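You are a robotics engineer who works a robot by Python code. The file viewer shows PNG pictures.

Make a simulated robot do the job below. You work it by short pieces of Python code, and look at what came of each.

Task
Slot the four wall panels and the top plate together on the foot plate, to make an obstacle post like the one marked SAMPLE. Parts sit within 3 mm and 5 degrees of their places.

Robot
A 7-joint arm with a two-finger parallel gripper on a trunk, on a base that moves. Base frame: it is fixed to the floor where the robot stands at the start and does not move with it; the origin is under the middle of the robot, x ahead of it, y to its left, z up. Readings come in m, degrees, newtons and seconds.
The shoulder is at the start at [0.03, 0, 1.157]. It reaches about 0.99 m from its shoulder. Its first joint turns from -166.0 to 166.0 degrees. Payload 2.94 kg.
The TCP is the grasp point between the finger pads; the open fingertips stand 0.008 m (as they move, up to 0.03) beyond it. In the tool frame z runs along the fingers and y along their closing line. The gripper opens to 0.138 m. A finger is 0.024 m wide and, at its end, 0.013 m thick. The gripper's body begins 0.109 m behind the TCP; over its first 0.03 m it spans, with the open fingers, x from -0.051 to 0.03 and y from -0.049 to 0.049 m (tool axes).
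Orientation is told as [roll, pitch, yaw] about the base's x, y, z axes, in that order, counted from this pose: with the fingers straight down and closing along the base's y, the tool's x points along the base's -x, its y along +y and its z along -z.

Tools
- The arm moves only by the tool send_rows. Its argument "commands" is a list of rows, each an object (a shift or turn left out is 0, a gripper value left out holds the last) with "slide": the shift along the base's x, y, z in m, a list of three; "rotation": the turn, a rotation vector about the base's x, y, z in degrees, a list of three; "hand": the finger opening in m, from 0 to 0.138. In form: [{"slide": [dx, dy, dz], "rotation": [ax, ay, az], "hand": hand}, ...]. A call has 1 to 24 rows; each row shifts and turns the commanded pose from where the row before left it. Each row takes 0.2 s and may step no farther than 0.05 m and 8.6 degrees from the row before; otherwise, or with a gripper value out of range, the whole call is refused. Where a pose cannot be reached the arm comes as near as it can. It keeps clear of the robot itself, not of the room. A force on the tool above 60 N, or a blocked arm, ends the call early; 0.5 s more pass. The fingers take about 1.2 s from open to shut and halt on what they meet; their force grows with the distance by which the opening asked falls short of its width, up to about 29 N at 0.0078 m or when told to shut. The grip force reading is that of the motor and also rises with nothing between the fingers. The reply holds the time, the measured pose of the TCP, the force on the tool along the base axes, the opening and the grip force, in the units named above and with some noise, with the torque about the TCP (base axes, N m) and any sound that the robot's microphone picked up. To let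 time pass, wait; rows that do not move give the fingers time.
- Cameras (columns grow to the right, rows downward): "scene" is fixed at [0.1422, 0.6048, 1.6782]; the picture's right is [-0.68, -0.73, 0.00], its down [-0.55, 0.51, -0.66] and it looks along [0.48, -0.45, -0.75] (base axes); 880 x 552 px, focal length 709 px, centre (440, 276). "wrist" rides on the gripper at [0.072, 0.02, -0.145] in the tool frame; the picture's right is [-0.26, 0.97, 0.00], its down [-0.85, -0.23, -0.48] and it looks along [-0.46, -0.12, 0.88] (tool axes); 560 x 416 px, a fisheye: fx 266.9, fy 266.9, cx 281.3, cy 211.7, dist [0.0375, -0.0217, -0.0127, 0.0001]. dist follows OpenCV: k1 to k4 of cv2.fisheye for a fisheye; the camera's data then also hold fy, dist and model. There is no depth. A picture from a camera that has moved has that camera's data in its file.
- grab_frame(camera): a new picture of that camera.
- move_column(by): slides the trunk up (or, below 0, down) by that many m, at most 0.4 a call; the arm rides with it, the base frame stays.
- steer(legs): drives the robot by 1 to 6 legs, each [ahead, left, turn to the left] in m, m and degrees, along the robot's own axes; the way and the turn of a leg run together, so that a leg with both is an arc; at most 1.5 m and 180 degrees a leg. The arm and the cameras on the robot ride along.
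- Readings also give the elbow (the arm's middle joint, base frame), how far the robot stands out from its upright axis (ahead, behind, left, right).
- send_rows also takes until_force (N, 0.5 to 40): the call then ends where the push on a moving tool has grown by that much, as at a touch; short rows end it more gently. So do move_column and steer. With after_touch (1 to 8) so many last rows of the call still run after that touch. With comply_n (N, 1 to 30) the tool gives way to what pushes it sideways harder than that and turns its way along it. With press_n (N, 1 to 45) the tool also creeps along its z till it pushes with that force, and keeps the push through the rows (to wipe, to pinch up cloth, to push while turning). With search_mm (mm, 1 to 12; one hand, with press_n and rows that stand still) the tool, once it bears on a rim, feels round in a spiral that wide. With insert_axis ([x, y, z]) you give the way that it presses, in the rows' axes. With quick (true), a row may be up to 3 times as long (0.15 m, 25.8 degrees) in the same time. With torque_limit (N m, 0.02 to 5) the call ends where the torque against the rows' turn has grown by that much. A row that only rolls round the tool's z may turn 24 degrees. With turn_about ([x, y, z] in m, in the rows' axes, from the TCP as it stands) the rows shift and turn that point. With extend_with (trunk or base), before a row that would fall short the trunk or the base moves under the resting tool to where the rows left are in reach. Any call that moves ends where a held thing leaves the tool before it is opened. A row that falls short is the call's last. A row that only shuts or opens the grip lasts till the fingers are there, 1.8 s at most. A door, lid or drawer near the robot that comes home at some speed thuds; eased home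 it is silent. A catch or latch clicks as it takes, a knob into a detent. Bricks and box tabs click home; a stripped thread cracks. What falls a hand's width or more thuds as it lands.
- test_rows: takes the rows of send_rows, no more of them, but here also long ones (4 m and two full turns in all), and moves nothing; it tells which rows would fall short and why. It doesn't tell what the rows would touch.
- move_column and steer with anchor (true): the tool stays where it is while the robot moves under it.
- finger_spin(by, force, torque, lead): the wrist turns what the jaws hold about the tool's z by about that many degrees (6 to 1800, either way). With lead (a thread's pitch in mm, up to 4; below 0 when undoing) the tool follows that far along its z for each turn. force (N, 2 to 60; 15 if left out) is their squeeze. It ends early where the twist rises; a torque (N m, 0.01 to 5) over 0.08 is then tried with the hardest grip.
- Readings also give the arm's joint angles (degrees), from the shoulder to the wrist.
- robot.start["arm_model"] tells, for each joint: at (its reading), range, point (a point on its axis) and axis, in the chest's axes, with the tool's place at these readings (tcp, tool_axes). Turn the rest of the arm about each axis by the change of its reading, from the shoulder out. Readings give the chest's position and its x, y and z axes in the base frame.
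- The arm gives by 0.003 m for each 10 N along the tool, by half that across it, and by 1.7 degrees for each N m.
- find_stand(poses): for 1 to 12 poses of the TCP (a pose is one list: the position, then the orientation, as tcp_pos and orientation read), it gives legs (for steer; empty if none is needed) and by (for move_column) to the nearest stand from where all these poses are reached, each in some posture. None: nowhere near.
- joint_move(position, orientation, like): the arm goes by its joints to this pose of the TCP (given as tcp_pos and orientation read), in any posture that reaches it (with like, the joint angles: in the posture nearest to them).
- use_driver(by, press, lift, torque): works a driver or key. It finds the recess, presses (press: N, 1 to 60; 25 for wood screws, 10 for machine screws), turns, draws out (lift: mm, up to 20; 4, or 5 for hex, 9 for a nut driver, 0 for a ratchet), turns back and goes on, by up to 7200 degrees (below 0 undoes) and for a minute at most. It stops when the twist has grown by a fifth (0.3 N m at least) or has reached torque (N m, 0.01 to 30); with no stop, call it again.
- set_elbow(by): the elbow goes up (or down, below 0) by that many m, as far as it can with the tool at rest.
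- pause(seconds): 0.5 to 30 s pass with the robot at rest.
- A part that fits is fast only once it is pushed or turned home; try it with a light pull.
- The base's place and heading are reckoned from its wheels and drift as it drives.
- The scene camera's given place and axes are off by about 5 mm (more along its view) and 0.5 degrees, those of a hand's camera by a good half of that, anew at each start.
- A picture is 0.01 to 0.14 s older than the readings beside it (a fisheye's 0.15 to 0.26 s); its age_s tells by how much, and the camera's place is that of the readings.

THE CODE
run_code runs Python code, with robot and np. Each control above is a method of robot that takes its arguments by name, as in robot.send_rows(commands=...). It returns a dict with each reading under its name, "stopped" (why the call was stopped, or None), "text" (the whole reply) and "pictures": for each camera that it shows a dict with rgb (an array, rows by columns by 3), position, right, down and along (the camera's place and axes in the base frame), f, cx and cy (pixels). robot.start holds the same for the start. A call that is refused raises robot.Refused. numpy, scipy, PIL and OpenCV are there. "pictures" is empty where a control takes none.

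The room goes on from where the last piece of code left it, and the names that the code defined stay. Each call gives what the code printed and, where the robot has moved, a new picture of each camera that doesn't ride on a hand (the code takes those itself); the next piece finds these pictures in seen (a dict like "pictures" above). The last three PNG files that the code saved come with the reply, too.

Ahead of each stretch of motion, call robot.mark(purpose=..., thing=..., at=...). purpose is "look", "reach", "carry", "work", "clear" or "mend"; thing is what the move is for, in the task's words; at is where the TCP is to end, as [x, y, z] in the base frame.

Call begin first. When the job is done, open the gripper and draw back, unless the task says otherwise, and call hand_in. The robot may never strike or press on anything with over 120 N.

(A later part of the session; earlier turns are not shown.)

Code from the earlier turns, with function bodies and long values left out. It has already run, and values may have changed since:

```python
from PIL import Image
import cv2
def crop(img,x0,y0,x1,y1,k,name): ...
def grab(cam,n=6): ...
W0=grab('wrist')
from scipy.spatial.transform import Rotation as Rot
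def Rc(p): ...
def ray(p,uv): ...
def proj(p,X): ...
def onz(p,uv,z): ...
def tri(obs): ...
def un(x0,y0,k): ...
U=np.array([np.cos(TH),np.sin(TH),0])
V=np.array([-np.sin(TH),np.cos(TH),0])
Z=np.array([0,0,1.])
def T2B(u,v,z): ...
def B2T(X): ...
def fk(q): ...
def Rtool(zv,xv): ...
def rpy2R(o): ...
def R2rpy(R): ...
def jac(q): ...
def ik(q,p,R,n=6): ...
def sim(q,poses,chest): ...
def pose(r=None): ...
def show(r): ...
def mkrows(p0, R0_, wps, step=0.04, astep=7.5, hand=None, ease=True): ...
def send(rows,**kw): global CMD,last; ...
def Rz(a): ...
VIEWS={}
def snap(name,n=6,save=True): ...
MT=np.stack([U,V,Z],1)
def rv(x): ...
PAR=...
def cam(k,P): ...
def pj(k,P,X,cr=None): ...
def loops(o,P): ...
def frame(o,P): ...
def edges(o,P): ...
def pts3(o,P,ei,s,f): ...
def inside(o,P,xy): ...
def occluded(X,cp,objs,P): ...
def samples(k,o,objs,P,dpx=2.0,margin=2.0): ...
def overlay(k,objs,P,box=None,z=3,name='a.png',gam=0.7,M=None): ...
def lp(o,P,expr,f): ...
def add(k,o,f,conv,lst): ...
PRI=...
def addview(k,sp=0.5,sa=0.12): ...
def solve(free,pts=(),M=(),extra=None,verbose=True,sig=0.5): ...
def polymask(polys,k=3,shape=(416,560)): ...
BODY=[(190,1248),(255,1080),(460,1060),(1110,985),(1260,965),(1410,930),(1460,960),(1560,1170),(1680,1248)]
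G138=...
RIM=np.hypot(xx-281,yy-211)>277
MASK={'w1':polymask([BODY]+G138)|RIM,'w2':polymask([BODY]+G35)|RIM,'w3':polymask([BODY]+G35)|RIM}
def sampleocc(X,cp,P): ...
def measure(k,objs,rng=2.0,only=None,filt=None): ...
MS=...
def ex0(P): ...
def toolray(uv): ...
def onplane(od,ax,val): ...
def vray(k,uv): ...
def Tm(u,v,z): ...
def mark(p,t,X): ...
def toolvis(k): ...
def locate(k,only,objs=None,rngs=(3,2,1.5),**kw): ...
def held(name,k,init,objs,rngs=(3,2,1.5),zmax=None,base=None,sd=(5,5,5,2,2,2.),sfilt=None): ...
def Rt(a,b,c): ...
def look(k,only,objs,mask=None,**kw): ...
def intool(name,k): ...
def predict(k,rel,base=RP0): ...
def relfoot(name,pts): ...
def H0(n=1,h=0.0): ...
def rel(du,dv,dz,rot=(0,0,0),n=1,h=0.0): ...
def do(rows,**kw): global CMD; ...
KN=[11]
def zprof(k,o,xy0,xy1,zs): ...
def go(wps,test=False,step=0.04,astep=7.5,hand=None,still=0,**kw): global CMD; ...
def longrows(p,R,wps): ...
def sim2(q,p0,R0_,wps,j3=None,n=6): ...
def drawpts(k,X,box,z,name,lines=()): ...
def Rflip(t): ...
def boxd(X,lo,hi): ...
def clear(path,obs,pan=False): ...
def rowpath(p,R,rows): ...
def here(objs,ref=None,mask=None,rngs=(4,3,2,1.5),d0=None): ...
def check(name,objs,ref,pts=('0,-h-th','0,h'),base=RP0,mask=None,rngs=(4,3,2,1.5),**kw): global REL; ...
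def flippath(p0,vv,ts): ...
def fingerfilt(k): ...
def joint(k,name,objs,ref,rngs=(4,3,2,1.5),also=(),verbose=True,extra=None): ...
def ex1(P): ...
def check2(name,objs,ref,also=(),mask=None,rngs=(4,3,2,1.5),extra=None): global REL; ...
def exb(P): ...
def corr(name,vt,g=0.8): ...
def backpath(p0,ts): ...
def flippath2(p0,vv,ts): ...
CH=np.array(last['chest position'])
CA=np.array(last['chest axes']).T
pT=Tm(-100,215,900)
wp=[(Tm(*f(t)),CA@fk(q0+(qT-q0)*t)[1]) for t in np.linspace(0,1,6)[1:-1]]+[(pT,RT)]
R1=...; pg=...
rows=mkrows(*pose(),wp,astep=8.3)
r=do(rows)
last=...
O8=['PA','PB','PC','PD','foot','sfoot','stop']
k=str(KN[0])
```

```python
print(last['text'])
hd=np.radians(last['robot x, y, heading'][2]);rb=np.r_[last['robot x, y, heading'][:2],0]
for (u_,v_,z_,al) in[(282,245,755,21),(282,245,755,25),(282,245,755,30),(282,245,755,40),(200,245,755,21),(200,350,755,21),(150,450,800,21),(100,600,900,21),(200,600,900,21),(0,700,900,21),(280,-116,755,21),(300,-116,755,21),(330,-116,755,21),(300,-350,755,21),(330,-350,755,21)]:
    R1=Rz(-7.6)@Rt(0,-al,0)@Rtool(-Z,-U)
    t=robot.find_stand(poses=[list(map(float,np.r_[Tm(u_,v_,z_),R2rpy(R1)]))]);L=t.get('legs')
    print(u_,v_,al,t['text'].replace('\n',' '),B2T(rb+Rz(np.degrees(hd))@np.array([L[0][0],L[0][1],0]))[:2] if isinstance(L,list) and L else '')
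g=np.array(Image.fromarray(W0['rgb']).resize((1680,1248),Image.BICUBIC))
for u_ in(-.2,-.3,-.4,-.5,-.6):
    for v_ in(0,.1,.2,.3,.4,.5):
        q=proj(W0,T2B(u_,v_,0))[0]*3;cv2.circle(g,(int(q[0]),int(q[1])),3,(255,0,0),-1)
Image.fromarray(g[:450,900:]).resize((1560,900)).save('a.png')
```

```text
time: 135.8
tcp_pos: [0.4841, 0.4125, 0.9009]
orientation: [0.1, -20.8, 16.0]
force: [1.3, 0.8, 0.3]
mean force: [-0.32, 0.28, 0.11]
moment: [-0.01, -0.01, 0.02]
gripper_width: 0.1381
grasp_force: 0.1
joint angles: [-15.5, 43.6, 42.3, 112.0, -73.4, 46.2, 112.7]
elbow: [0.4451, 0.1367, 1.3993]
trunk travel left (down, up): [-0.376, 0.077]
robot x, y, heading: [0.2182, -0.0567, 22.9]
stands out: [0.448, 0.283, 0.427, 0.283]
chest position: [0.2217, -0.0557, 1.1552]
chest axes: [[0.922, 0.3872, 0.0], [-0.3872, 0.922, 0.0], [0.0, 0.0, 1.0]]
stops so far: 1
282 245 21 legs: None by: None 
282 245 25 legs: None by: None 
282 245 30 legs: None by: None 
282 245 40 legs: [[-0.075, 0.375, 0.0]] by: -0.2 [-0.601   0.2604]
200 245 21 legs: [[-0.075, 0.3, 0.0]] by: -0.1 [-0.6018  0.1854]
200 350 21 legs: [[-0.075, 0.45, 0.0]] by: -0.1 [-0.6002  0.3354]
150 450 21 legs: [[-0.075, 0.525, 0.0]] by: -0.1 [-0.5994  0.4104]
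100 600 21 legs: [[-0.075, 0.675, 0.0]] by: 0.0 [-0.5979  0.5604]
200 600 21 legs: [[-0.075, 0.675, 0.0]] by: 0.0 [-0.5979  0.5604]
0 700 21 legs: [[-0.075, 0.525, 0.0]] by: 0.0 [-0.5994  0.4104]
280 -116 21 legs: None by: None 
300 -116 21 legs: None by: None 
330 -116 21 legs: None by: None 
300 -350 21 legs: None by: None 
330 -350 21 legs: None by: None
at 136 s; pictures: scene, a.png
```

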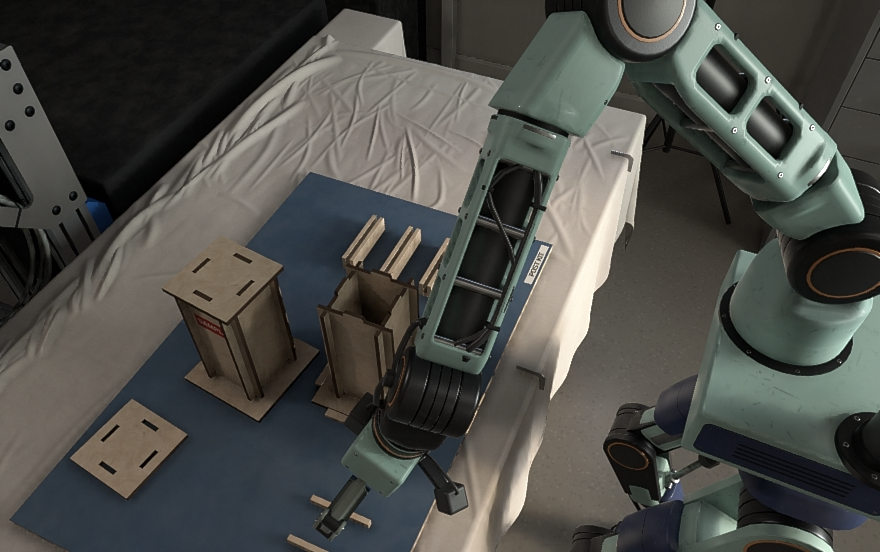

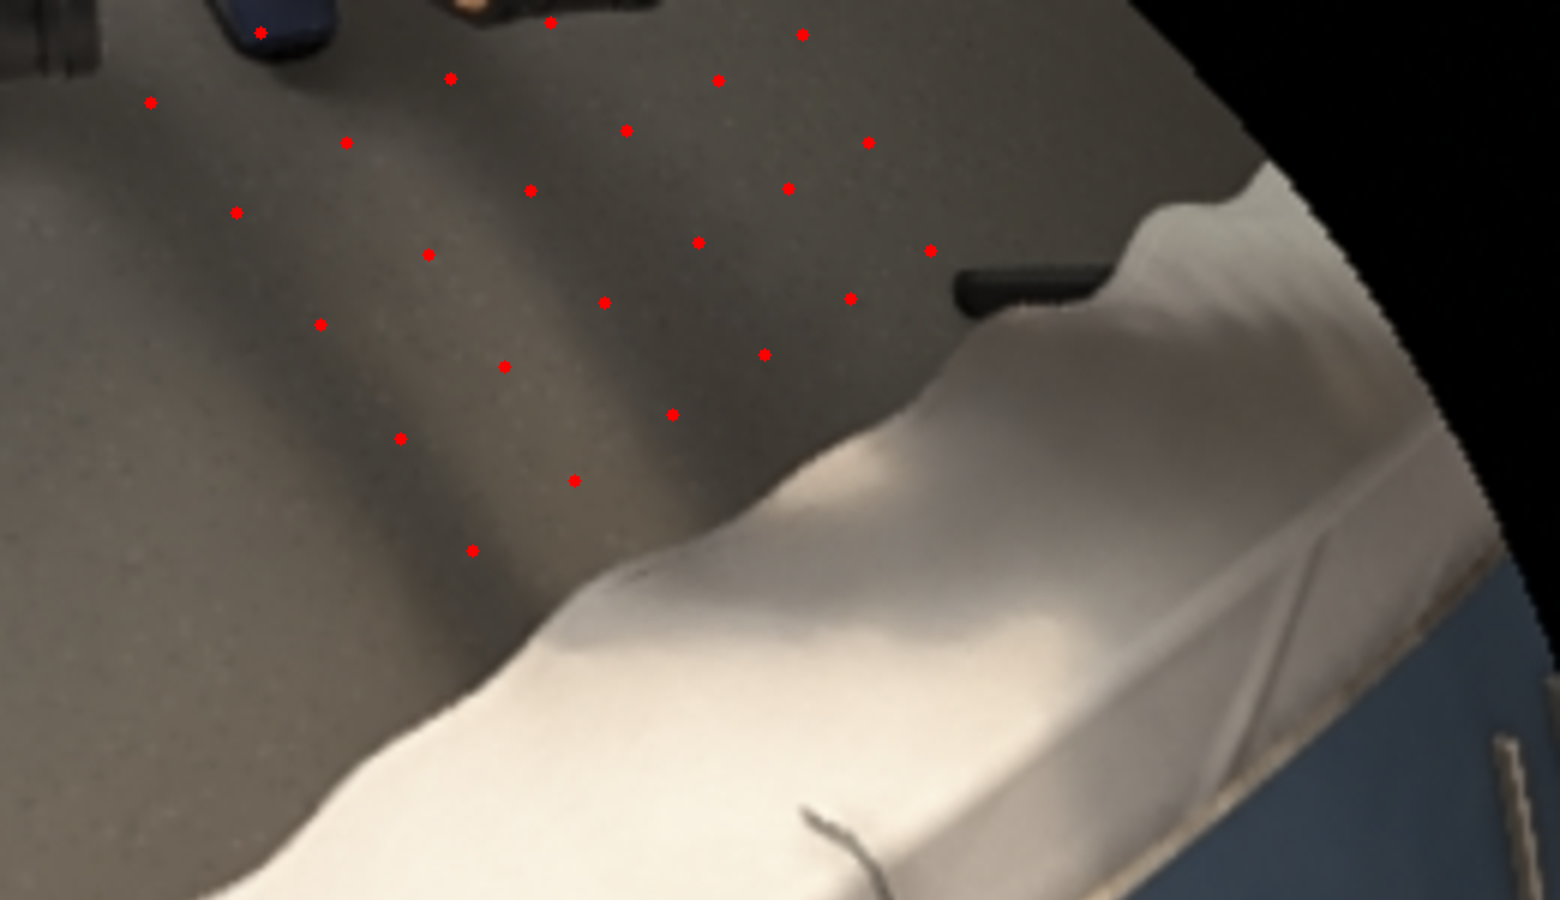

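```python
last=robot.steer(legs=[[-0.015,0.32,0.0]],anchor=True);show(last);print(last['robot x, y, heading'],B2T(last['chest position']))
last=robot.pause(seconds=0.5)
KN[0]+=1;k=str(KN[0]);snap(k,save=False);addview('w'+k,10,.5);MASK['w'+k]=MASK['w1']
locate('w'+k,O8+['top'],O8+['top'],rngs=(5,4,3,2,1.5))
overlay('w'+k,O8+['top'],PAR,(60,130,420,370),4,'a.png',M=MS['w'+k])
```

```text
t 138.2 T [-0.0985  0.2074  0.9012] rpy [0.1, -20.8, 15.9] F(uvz) [-0.6  0.1 -0.5] M [-0.    0.02  0.02] w 0.1381 g 0.1 stop stopped in leg 1: the robot was blocked (base on something outside, ahead, 0.39 m up); the commanded pose is now the measured one
   q [-13.5, 41.8, 41.6, 114.9, -74.1, 44.1, 112.8] chest [0.2128, -0.0388, 1.1556]
   > stops so far: 2
   > stopped in leg 1: the robot was blocked (base on something outside, ahead, 0.39 m up); the commanded pose is now the measured one
[0.2125, -0.037, 22.8] [-0.5278 -0.0968  1.1556]
w48 d [-1.07  1.1   1.71 -0.16 -0.16 -0.1 ] tcp vis [-99.08 208.52 901.42] vis-read [-0.24  0.99  0.22] [-0.13 -0.11 -0.05] med 0.16
at 139 s; pictures: scene, a.png
```

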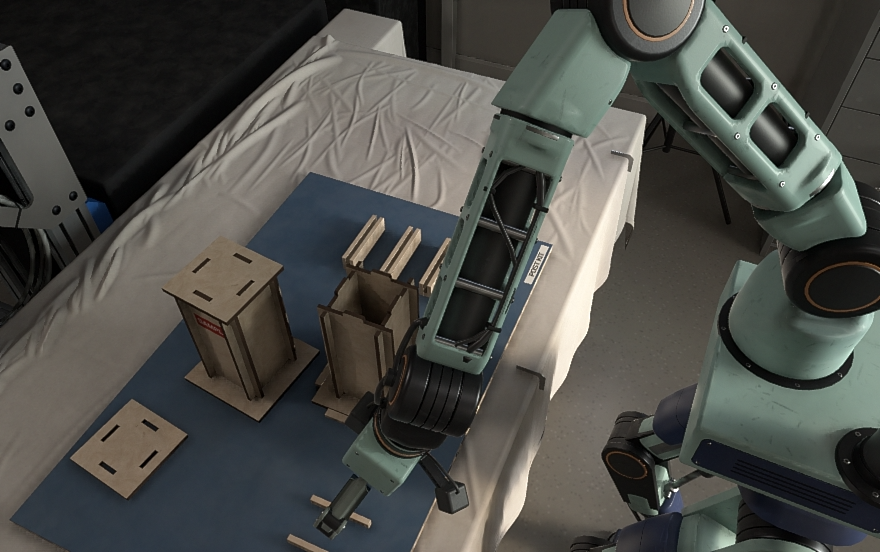

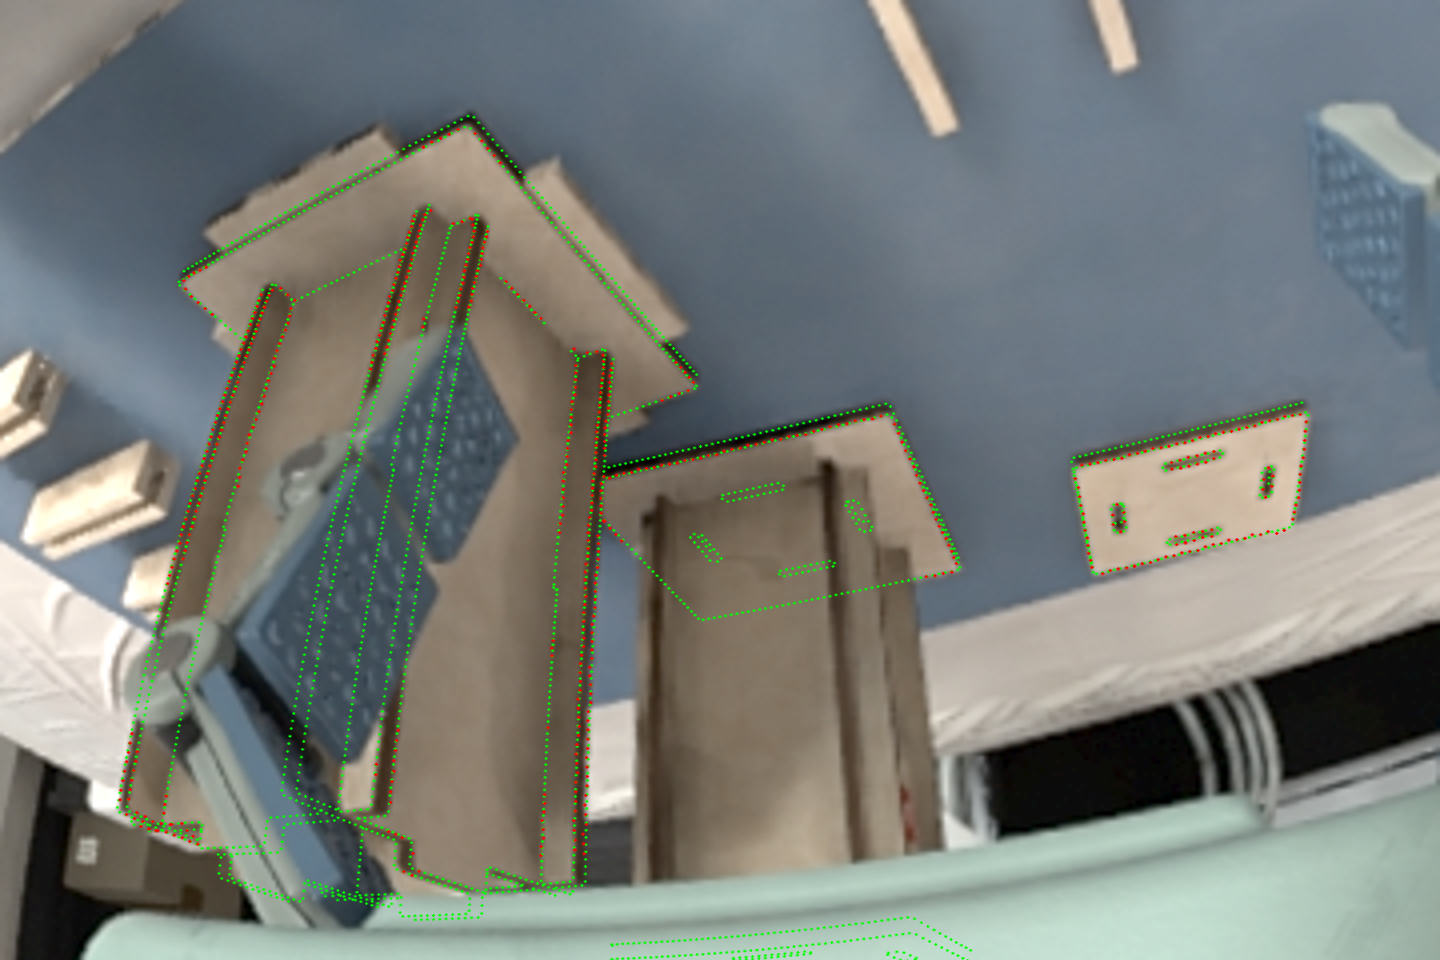

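```python
mark('mend','top plate',pose()[0])
last=robot.steer(legs=[[-0.04,0.0,0.0],[-0.003,0.32,0.0]],anchor=True);show(last);print(last['robot x, y, heading'],B2T(last['chest position']))
last=robot.pause(seconds=0.5)
KN[0]+=1;k=str(KN[0]);snap(k,save=False);addview('w'+k,10,.5);MASK['w'+k]=MASK['w1']
locate('w'+k,O8+['top'],O8+['top'],rngs=(5,4,3,2,1.5))
overlay('w'+k,O8+['top'],PAR,(60,130,420,370),4,'a.png',M=MS['w'+k])
```

```text
t 146.7 T [-0.0962  0.2051  0.9007] rpy [0.1, -20.8, 15.6] F(uvz) [ 0.2 -0.2  0.3] M [-0.01  0.02 -0.02] w 0.1381 g 0.1 stop None
   q [24.7, 27.7, 27.8, 133.7, -89.5, 14.1, 91.7] chest [0.0534, 0.2399, 1.157]
   > stops so far: 2
[0.0522, 0.2427, 22.2] [-0.5628  0.2224  1.157 ]
w49 d [-2.02 -0.58  0.99  0.03 -0.08 -0.22] tcp vis [-97.89 204.43 901.83] vis-read [-1.67 -0.87  1.03] [-0.05 -0.06 -0.11] med 0.16
at 147 s; pictures: scene, a.png
```

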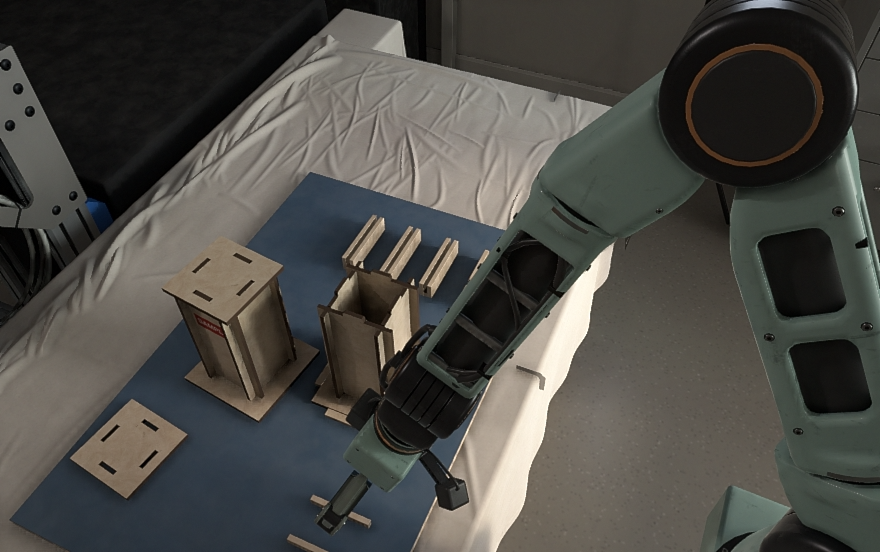

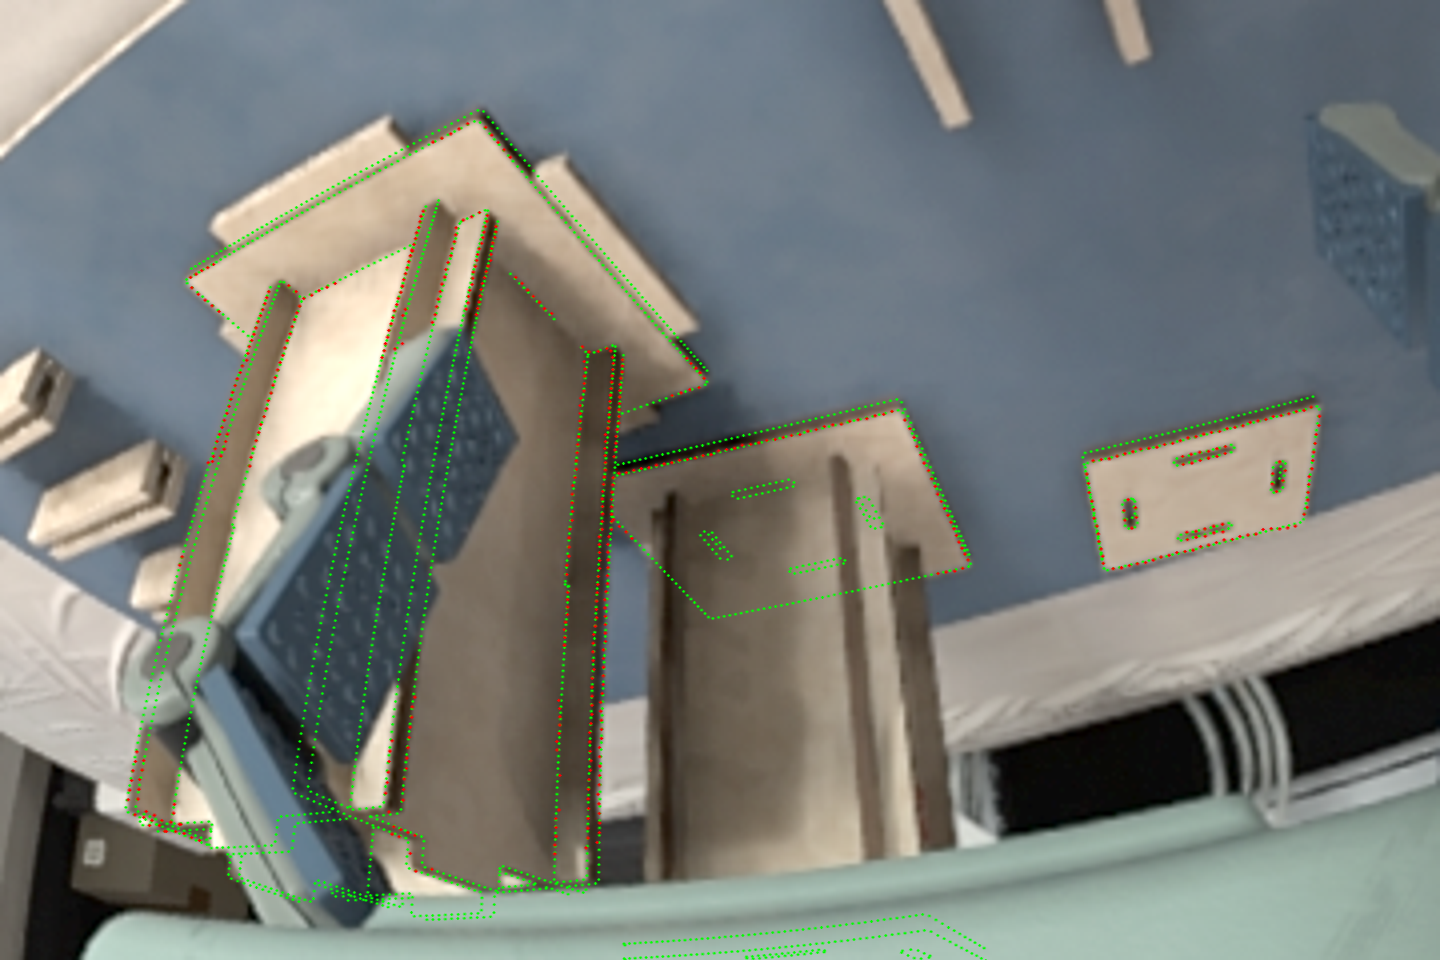

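```python
CH=np.array(last['chest position']);CA=np.array(last['chest axes']).T
for al in(22,24,26,28,30):
    R1=Rz(-7.5)@Rt(0,-al,0)@Rtool(-Z,-U);R2=Rz(7.7)@R1
    pg=Tm(277,247,751)
    w_=[(Tm(100,255,860),R1),(Tm(255,250,790),R1),(pg,R1),(pg+.03*Z,R1),(Tm(50,230,980),R2),(Tm(0,100,1010),R2),(Tm(0,-3,1000),R2),(Tm(0,-3,960),R2)]
    print(al,robot.test_rows(commands=longrows(*pose(),w_))['text'],ik(np.array([0,70,0,40,0,50,0.]),CA.T@(pg-CH),CA.T@R1,30))
sim2(last['joint angles'],*pose(),w_,j3=.3)
```

```text
22 would fall short: row 3, 4 (row 3: the arm is stretched; short by 0.02 m and 0.0 degrees; another posture of the arm reaches the last pose; with extend_with the robot looks for a place from which the rows are in reach) (array([-4.8565, 94.6463, -4.4937, 15.4006, -0.1136, 48.4029, 12.5149]), np.float64(0.03165681774195398))
24 would fall short: row 3 (row 3: the arm is stretched; short by 0.008 m and 0.0 degrees; another posture of the arm reaches the last pose; with extend_with the robot looks for a place from which the rows are in reach) (array([-5.23  , 92.5108, -4.8204, 20.6585, -0.497 , 43.3236, 13.1189]), np.float64(0.005770552874338977))
26 every row is in reach (array([-5.3887, 93.6426, -5.3132, 19.2967, -0.7393, 41.6681, 13.7369]), np.float64(8.226289384857657e-16))
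28 every row is in reach (array([-6.181 , 89.3055, -6.1106, 29.1827, -0.716 , 34.237 , 14.4585]), np.float64(4.933419338338062e-16))
30 every row is in reach (array([-6.9271, 86.9436, -7.087 , 35.1441, -0.5223, 28.7731, 15.1565]), np.float64(2.510060168271973e-16))
[100. 255. 860.] [ 13.  51.  27. 101. -93.  23.  91.] elbow [-239.  162. 1359.] wrist [ -35.  273. 1096.] 
[255. 250. 790.] [  9.  80.  33.  52. -66.  33.  47.] elbow [-176.  178. 1193.] wrist [ 120.  268. 1026.] 
[277. 247. 751.] [  5.  90.  35.  35. -61.  36.  36.] elbow [-173.  200. 1129.] wrist [142. 265. 987.] 
[277. 247. 781.] [  7.  86.  35.  40. -61.  36.  38.] elbow [-172.  193. 1156.] wrist [ 142.  265. 1017.] 
[ 50. 230. 980.] [ 27.  32.  36. 113. -63.  19.  55.] elbow [-334.  138. 1447.] wrist [ -86.  230. 1216.] 
[   0.  100. 1010.] [ 56.  28.  48. 118. -42.  17.  20.] elbow [-410.   77. 1465.] wrist [-136.  100. 1246.] 
[  -0.   -3. 1000.] [ 69.  37.  53. 110. -39.  22.   3.] elbow [-428.   10. 1431.] wrist [-136.   -3. 1236.] 
[ -0.  -3. 960.] [ 65.  40.  47. 111. -46.  17.   8.] elbow [-410.    2. 1416.] wrist [-136.   -3. 1196.]
at 147 s; pictures: scene
```

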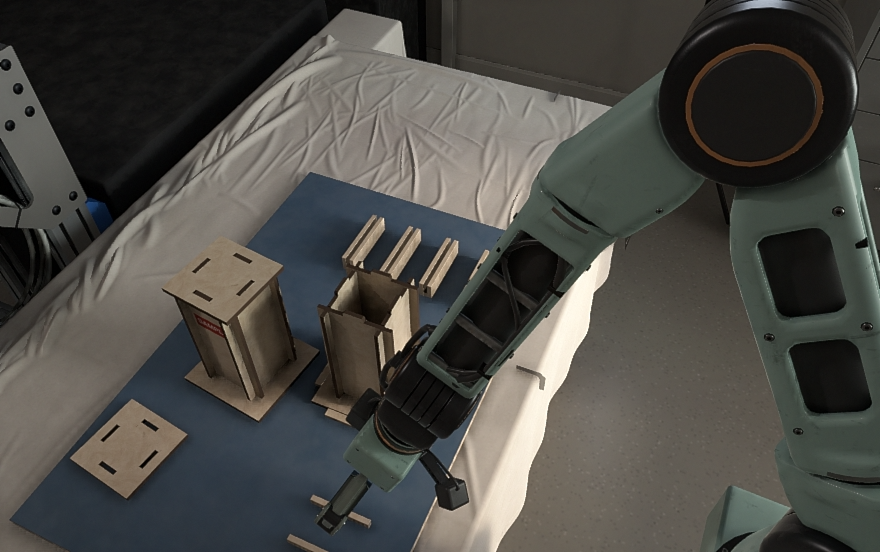

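```python
AL=28;RT=Rz(-7.5)@Rt(0,-AL,0)@Rtool(-Z,-U)
mark('reach','top plate',Tm(277,247,752))
go([(Tm(90,255,860),RT),(Tm(245,252,800),RT),(Tm(273,247.5,772),RT)],step=0.035,still=3,hand=0.132)
G132=polymask([BODY]+G138+[[(1090,490),(1225,465),(1440,640),(1260,970),(1225,800),(1100,610)],[(600,610),(625,700),(500,945),(470,1060),(385,1085),(330,850)]])|RIM
def here2(objs,ref=None,mask=None,rngs=(6,4,3,2,1.5),filt=None):
    prev='dw'+str(KN[0]);KN[0]+=1;k=str(KN[0]);snap(k,save=False);addview('w'+k,3,.15);MASK['w'+k]=G132 if mask is None else mask
    PAR['dw'+k]=PAR[prev].copy();PRI['dw'+k][0][:]=[-2,-.5,1,0,0,-.2]
    locate('w'+k,ref or objs,objs,rngs=rngs,filt=filt);return k
k=here2(O8+['top'],['top','sfoot','foot','PB','PD'])
def inplate(k,o='top'):
    p,R=toolvis('w'+k);Rp_=rv(PAR[o][3:]);return Rp_.T@(p-PAR[o][:3]),Rp_.T@R
p,R=inplate(k);print(p,Rot.from_matrix(R@(MT.T@Rt(0,-AL,0)@Rtool(-Z,-U)).T).as_rotvec(degrees=True))
overlay('w'+k,O8+['top'],PAR,(90,100,450,330),4,'a.png',M=MS['w'+k])
p,R=toolvis('w'+k)
X=[p+R@np.array([x,y,z]) for x in(12,-12) for y in(66,-66) for z in(7.3,)]
drawpts('w'+k,X,(150,135,430,265),6,'b.png');drawpts('s'+k,X,(60,370,220,510),8,'c.png')
```

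```text
t 150.5 T [0.2717 0.2477 0.7697] rpy [0.0, -27.8, 15.8] F(uvz) [-1.  -0.1 -0.2] M [-0.03  0.    0.  ] w 0.1322 g 0.0 stop None
   q [6.8, 88.6, 40.4, 35.7, -63.1, 40.6, 35.3] chest [0.0534, 0.24, 1.157]
   > mean force: [0.42, -0.27, -0.22]
   > joints allow a turn about the tool's z of: [140.0, -210.0]
   > stops so far: 2
   meas-cmd (uvz mm) [-1.3  0.2 -2.3] deg [ 0.03  0.2  -0.2 ]
w50 d [-2.35 -1.47  0.51  0.05 -0.07 -0.06] tcp vis [270.33 247.32 771.96] vis-read [-1.38 -0.38  2.26] [ 0.05  0.   -0.05] med 0.14
[-11.9628   0.5343  28.8178] [ 0.0458  0.21   -0.1354]
at 151 s; pictures: scene, a.png, b.png, c.png
```

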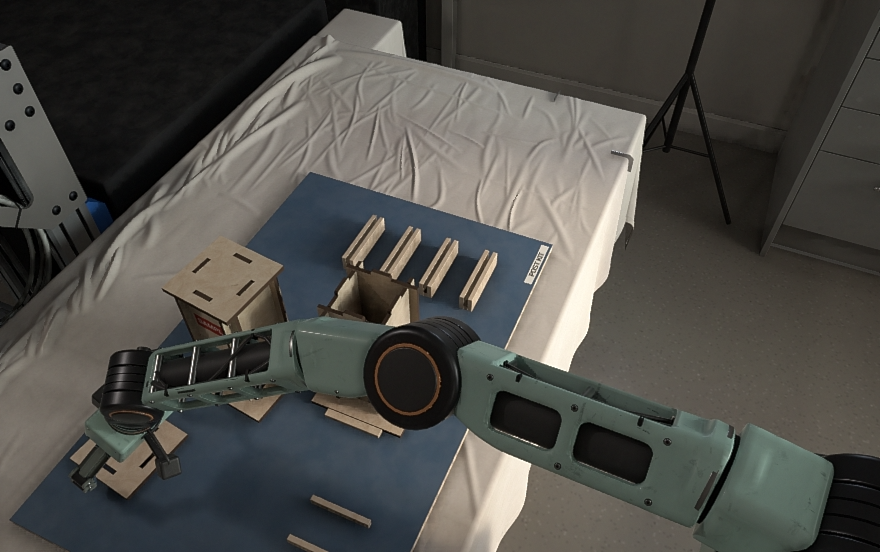

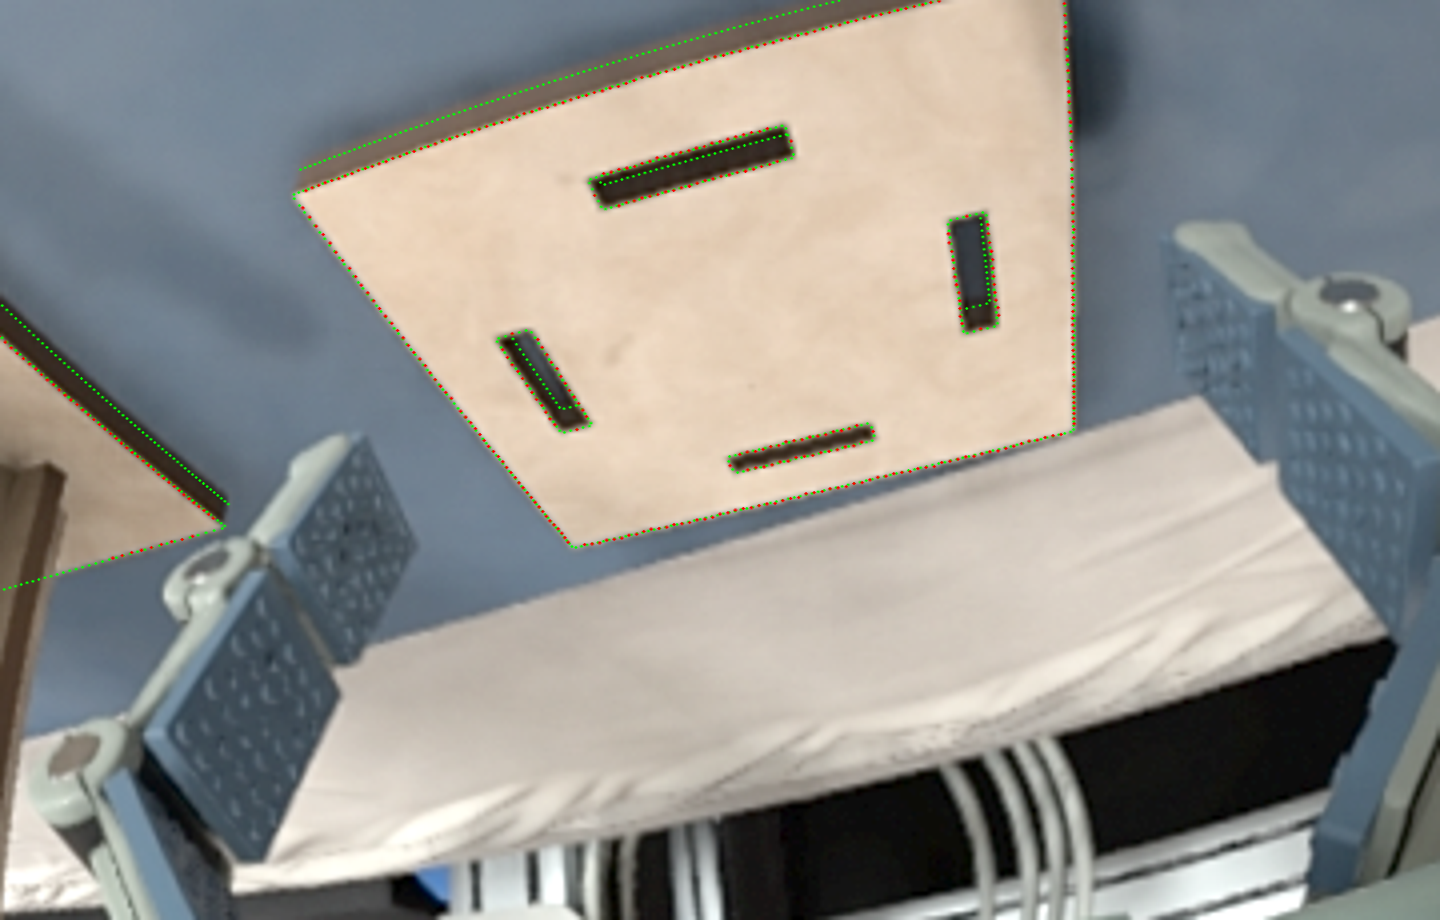

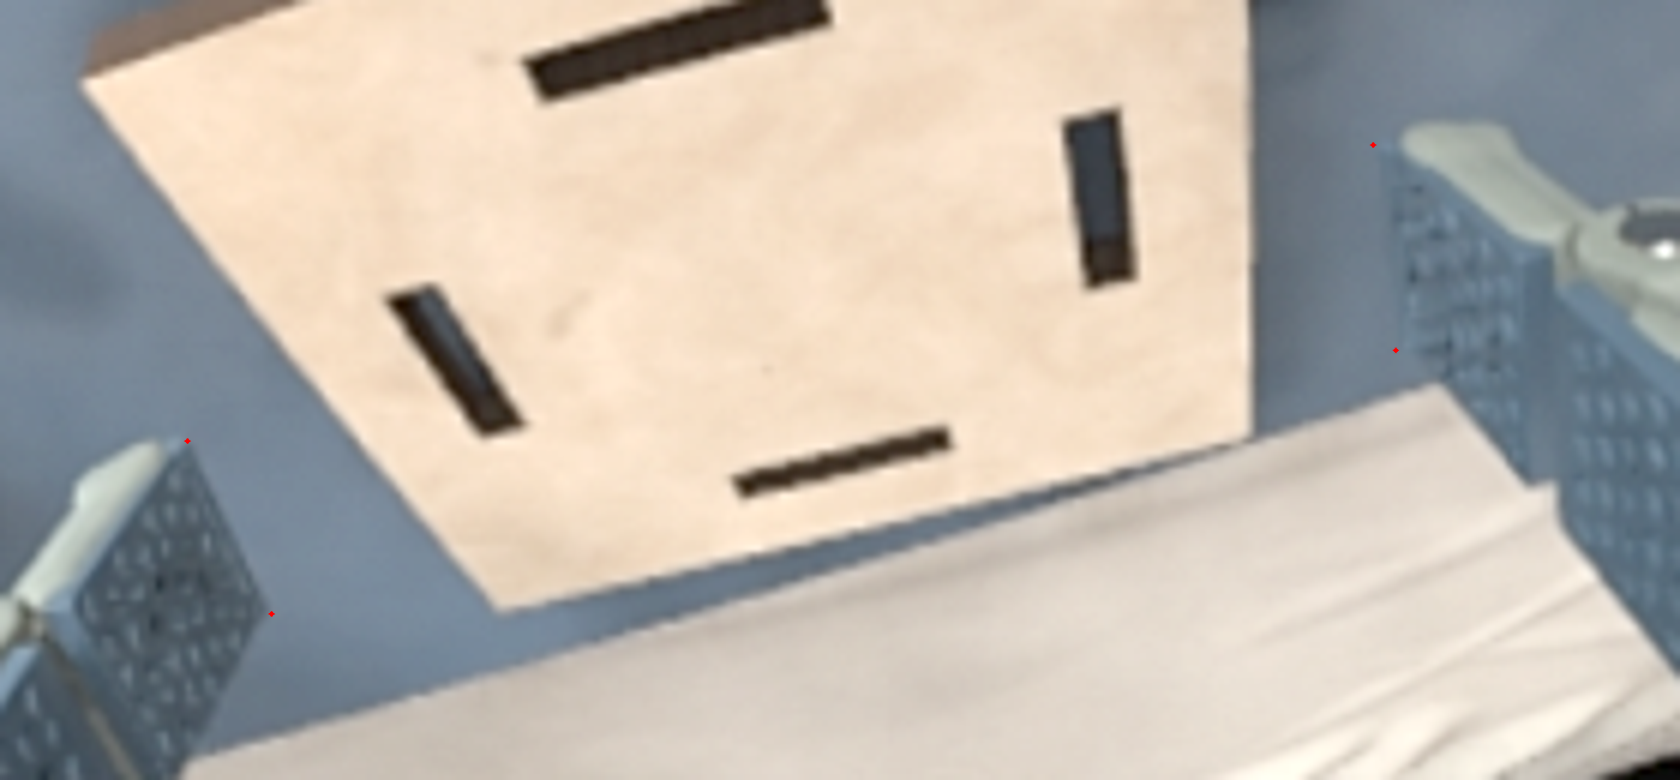

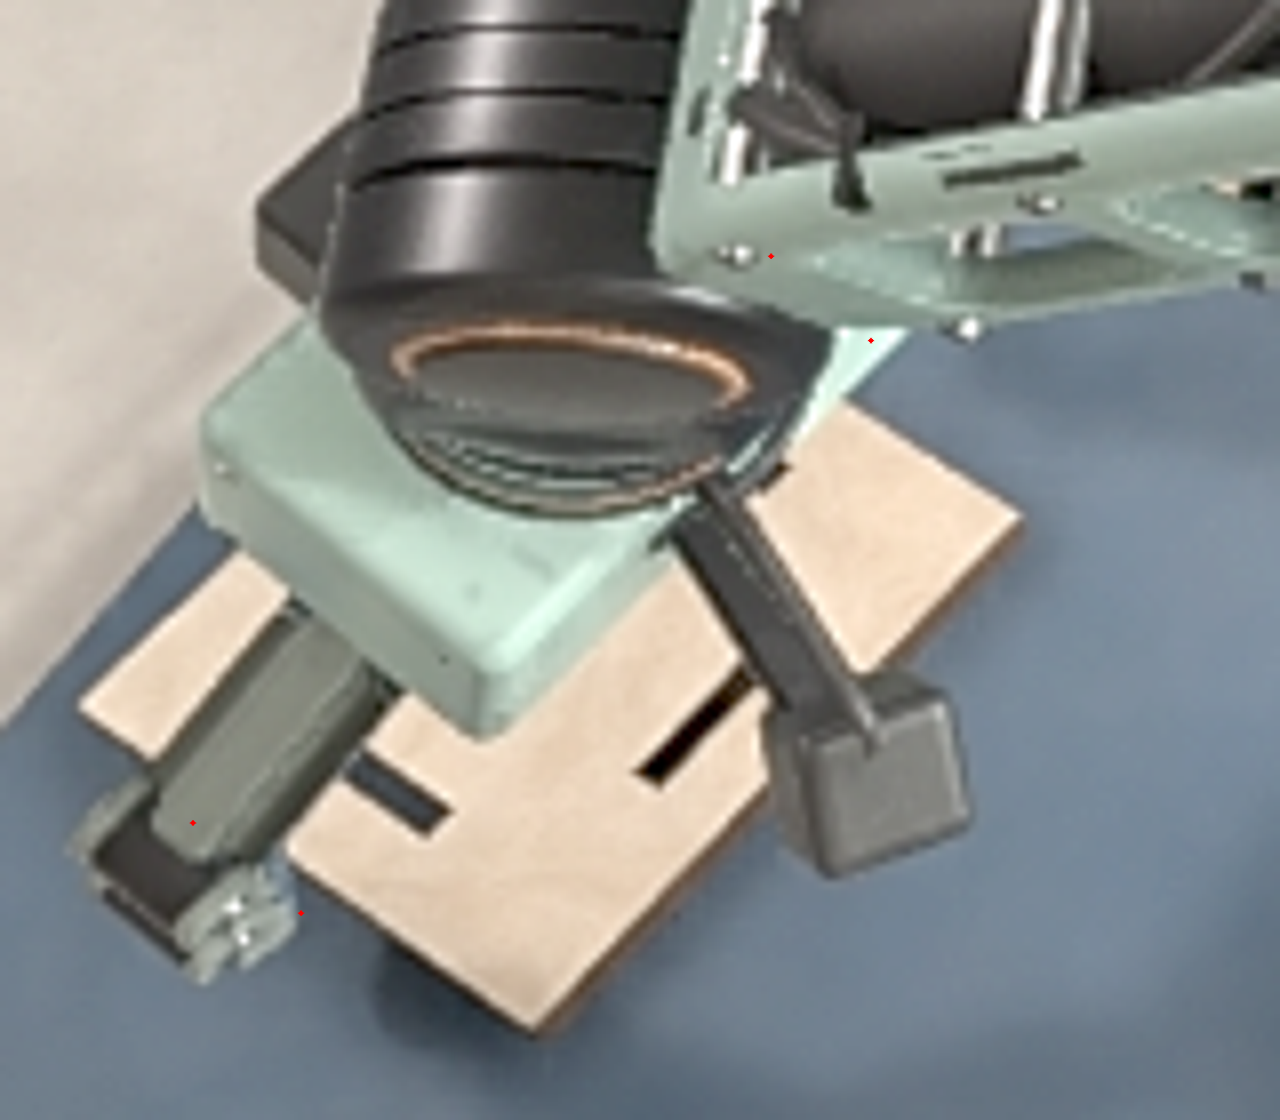

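```python
do(rel(5.9,-1.2,-18.8,(0,-.1,0.1),n=4,h=0.126)+H0(2,0.126),until_force=5)
k=here2(O8+['top'],['top','sfoot','foot','PB','PD'])
p,R=inplate(k);print(p,Rot.from_matrix(R@(MT.T@Rt(0,-AL,0)@Rtool(-Z,-U)).T).as_rotvec(degrees=True))
p,R=toolvis('w'+k)
X=[p+R@np.array([x,y,z]) for x in(12,-12) for y in(63,-63) for z in(9.8,)];print(np.array(X))
drawpts('w'+k,X,(150,115,430,265),6,'b.png')
```

```text
t 151.9 T [0.2779 0.2451 0.7533] rpy [0.3, -28.1, 16.1] F(uvz) [0.7 0.6 0.3] M [0.01 0.02 0.  ] w 0.1259 g 0.1 stop None
   q [5.2, 93.0, 41.9, 28.5, -61.6, 40.8, 30.4] chest [0.0533, 0.2401, 1.157]
   > mean force: [0.6, 0.51, -0.1]
   > joints allow a turn about the tool's z of: [140.0, -200.0]
   > stops so far: 2
   meas-cmd (uvz mm) [ 0.3 -1.4  2.4] deg [ 0.22 -0.23  0.34]
w51 d [-2.04 -2.08  0.63  0.06 -0.08 -0.09] tcp vis [276.79 244.51 753.49] vis-read [-1.1  -0.62  0.19] [-0.02 -0.11 -0.02] med 0.15
[-5.1794 -1.3982 10.3441] [ 0.2639 -0.2141  0.3416]
[[278.8864 307.8153 739.469 ]
 [262.9293 182.8312 738.8887]
 [299.8578 305.0852 750.8157]
 [283.9007 180.101  750.2353]]
at 152 s; pictures: scene, b.png
```

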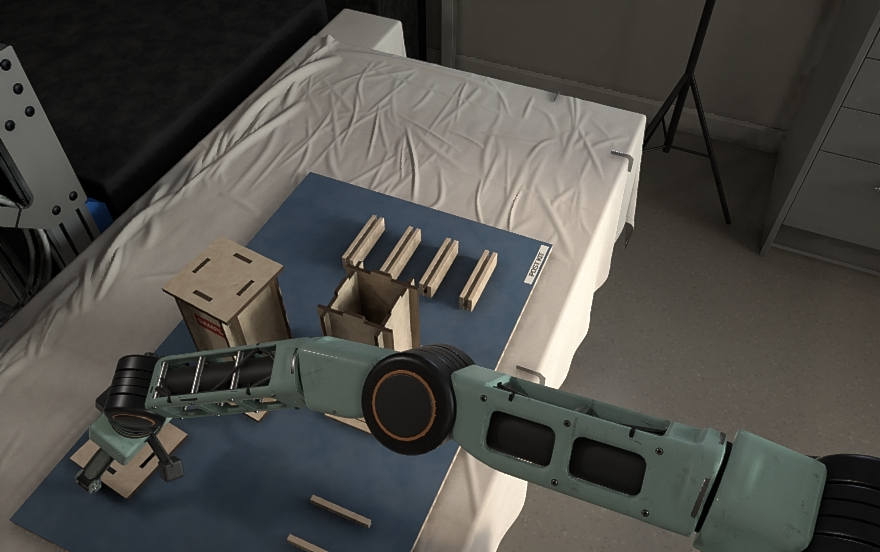

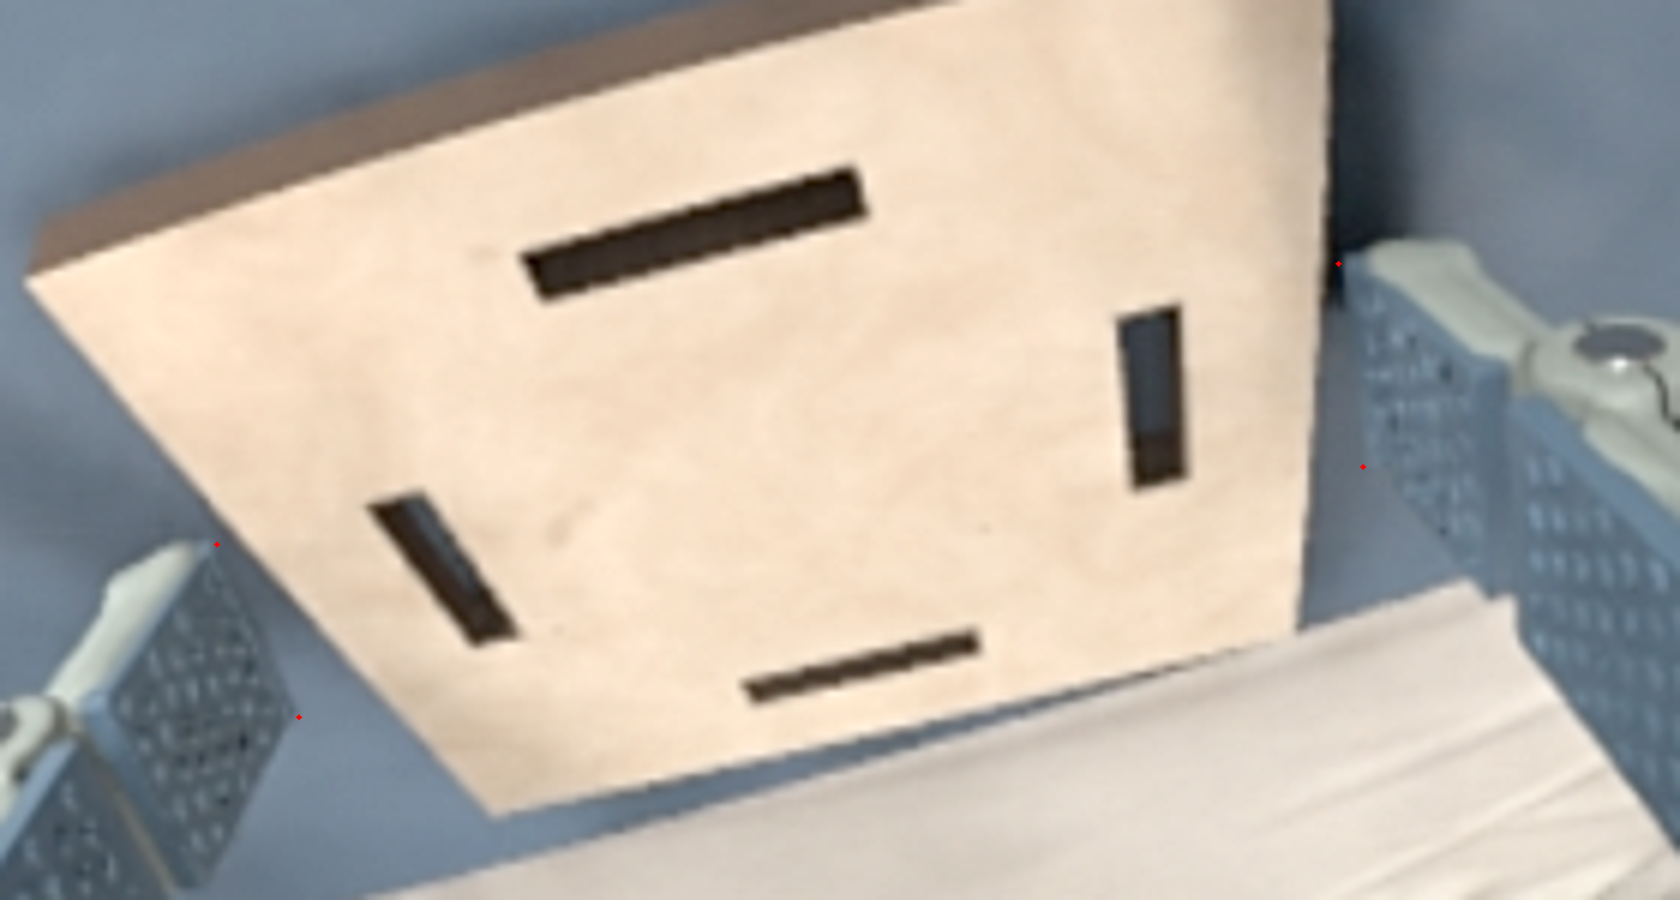

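```python
HG=0.106
r=do([{'hand':HG}]+H0(2,HG))
mark('carry','top plate',Tm(0,-3,961))
r=do(rel(-2,0.3,14,n=3,h=HG)+H0(2,HG),until_force=15)
def check3(ref,rngs=(5,4,3,2,1.5),scene=False,filt=None):
    global RELT
    prev='dw'+str(KN[0]);KN[0]+=1;k=str(KN[0]);snap(k,save=False);addview('w'+k,3,.15);MASK['w'+k]=G116
    PAR['dw'+k]=PAR[prev].copy();PRI['dw'+k][0][:]=[-2,-.5,1,0,0,-.15]
    def pred():
        p,R=toolvis('w'+k);return np.r_[p+R@RELT[0],Rot.from_matrix(R@RELT[1]).as_rotvec(degrees=True)]
    PAR['toph']=pred();PRI['toph']=(PAR['toph'].copy(),np.array([5,5,5,3,3,3.]))
    for rg in rngs:
        MS['w'+k]=measure('w'+k,O8+['toph'],rg,only=ref+['toph'],filt=filt)
        solve(['dw'+k,'toph'],M=MS['w'+k],verbose=rg==rngs[-1],sig=.35)
    p,R=toolvis('w'+k);new=(R.T@(PAR['toph'][:3]-p),R.T@rv(PAR['toph'][3:]))
    print('in tool',new[0].round(2),'turned',Rot.from_matrix(RELT0[1].T@new[1]).as_rotvec(degrees=True).round(2));RELT=new
    return k
G116=polymask([BODY,[(1075,460),(1190,450),(1230,495),(1300,500),(1320,570),(1470,620),(1450,810),(1390,945),(1215,975),(1215,790),(1085,590)],[(575,600),(635,700),(520,930),(480,1060),(395,1085),(295,880),(405,725)]])|RIM
p,R=toolvis('w'+k);RELT=(R.T@(PAR['top'][:3]-p),R.T@rv(PAR['top'][3:]));RELT0=RELT;print(RELT[0])
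k=check3(['sfoot','foot','PB','PD'])
overlay('w'+k,O8+['toph'],PAR,(90,80,470,330),4,'a.png',M=MS['w'+k])
```

```text
t 153.1 T [0.2789 0.245  0.7543] rpy [0.3, -28.1, 16.1] F(uvz) [-0.7  0.2  2.6] M [-0.03 -0.01  0.  ] w 0.1161 g 25.9 stop None
   q [5.2, 93.0, 41.8, 28.5, -61.6, 40.9, 30.5] chest [0.0532, 0.2399, 1.157]
   > mean force: [-0.53, -0.36, 0.61]
   > joints allow a turn about the tool's z of: [140.0, -200.0]
   > stops so far: 2
   meas-cmd (uvz mm) [ 1.  -0.1  1. ] deg [0. 0. 0.]
t 154.3 T [0.2778 0.2464 0.767 ] rpy [0.3, -28.1, 16.1] F(uvz) [ 0.6  0.6 -1. ] M [-0.01  0.01 -0.03] w 0.1161 g 26.0 stop None
   q [6.3, 90.1, 40.8, 32.9, -61.9, 40.5, 32.7] chest [0.0534, 0.24, 1.157]
   > mean force: [-0.44, 0.38, -0.71]
   > joints allow a turn about the tool's z of: [140.0, -200.0]
   > stops so far: 2
   meas-cmd (uvz mm) [ 0.9  1.1 -1.3] deg [0. 0. 0.]
[ 0.3221  1.3197 11.5731]
dw52 [-2.07 -0.69  1.32  0.   -0.01 -0.16] +- [1.53 1.79 1.33 0.14 0.11 0.12]
toph [280.1  245.97 756.58  -0.08   0.09  -7.76] +- [1.46 1.74 1.29 0.18 0.13 0.14]
cost 22.475861571103806 467
in tool [ 0.83  0.24 12.7 ] turned [-0.01  0.03 -0.11]
at 154 s; pictures: scene, a.png
```

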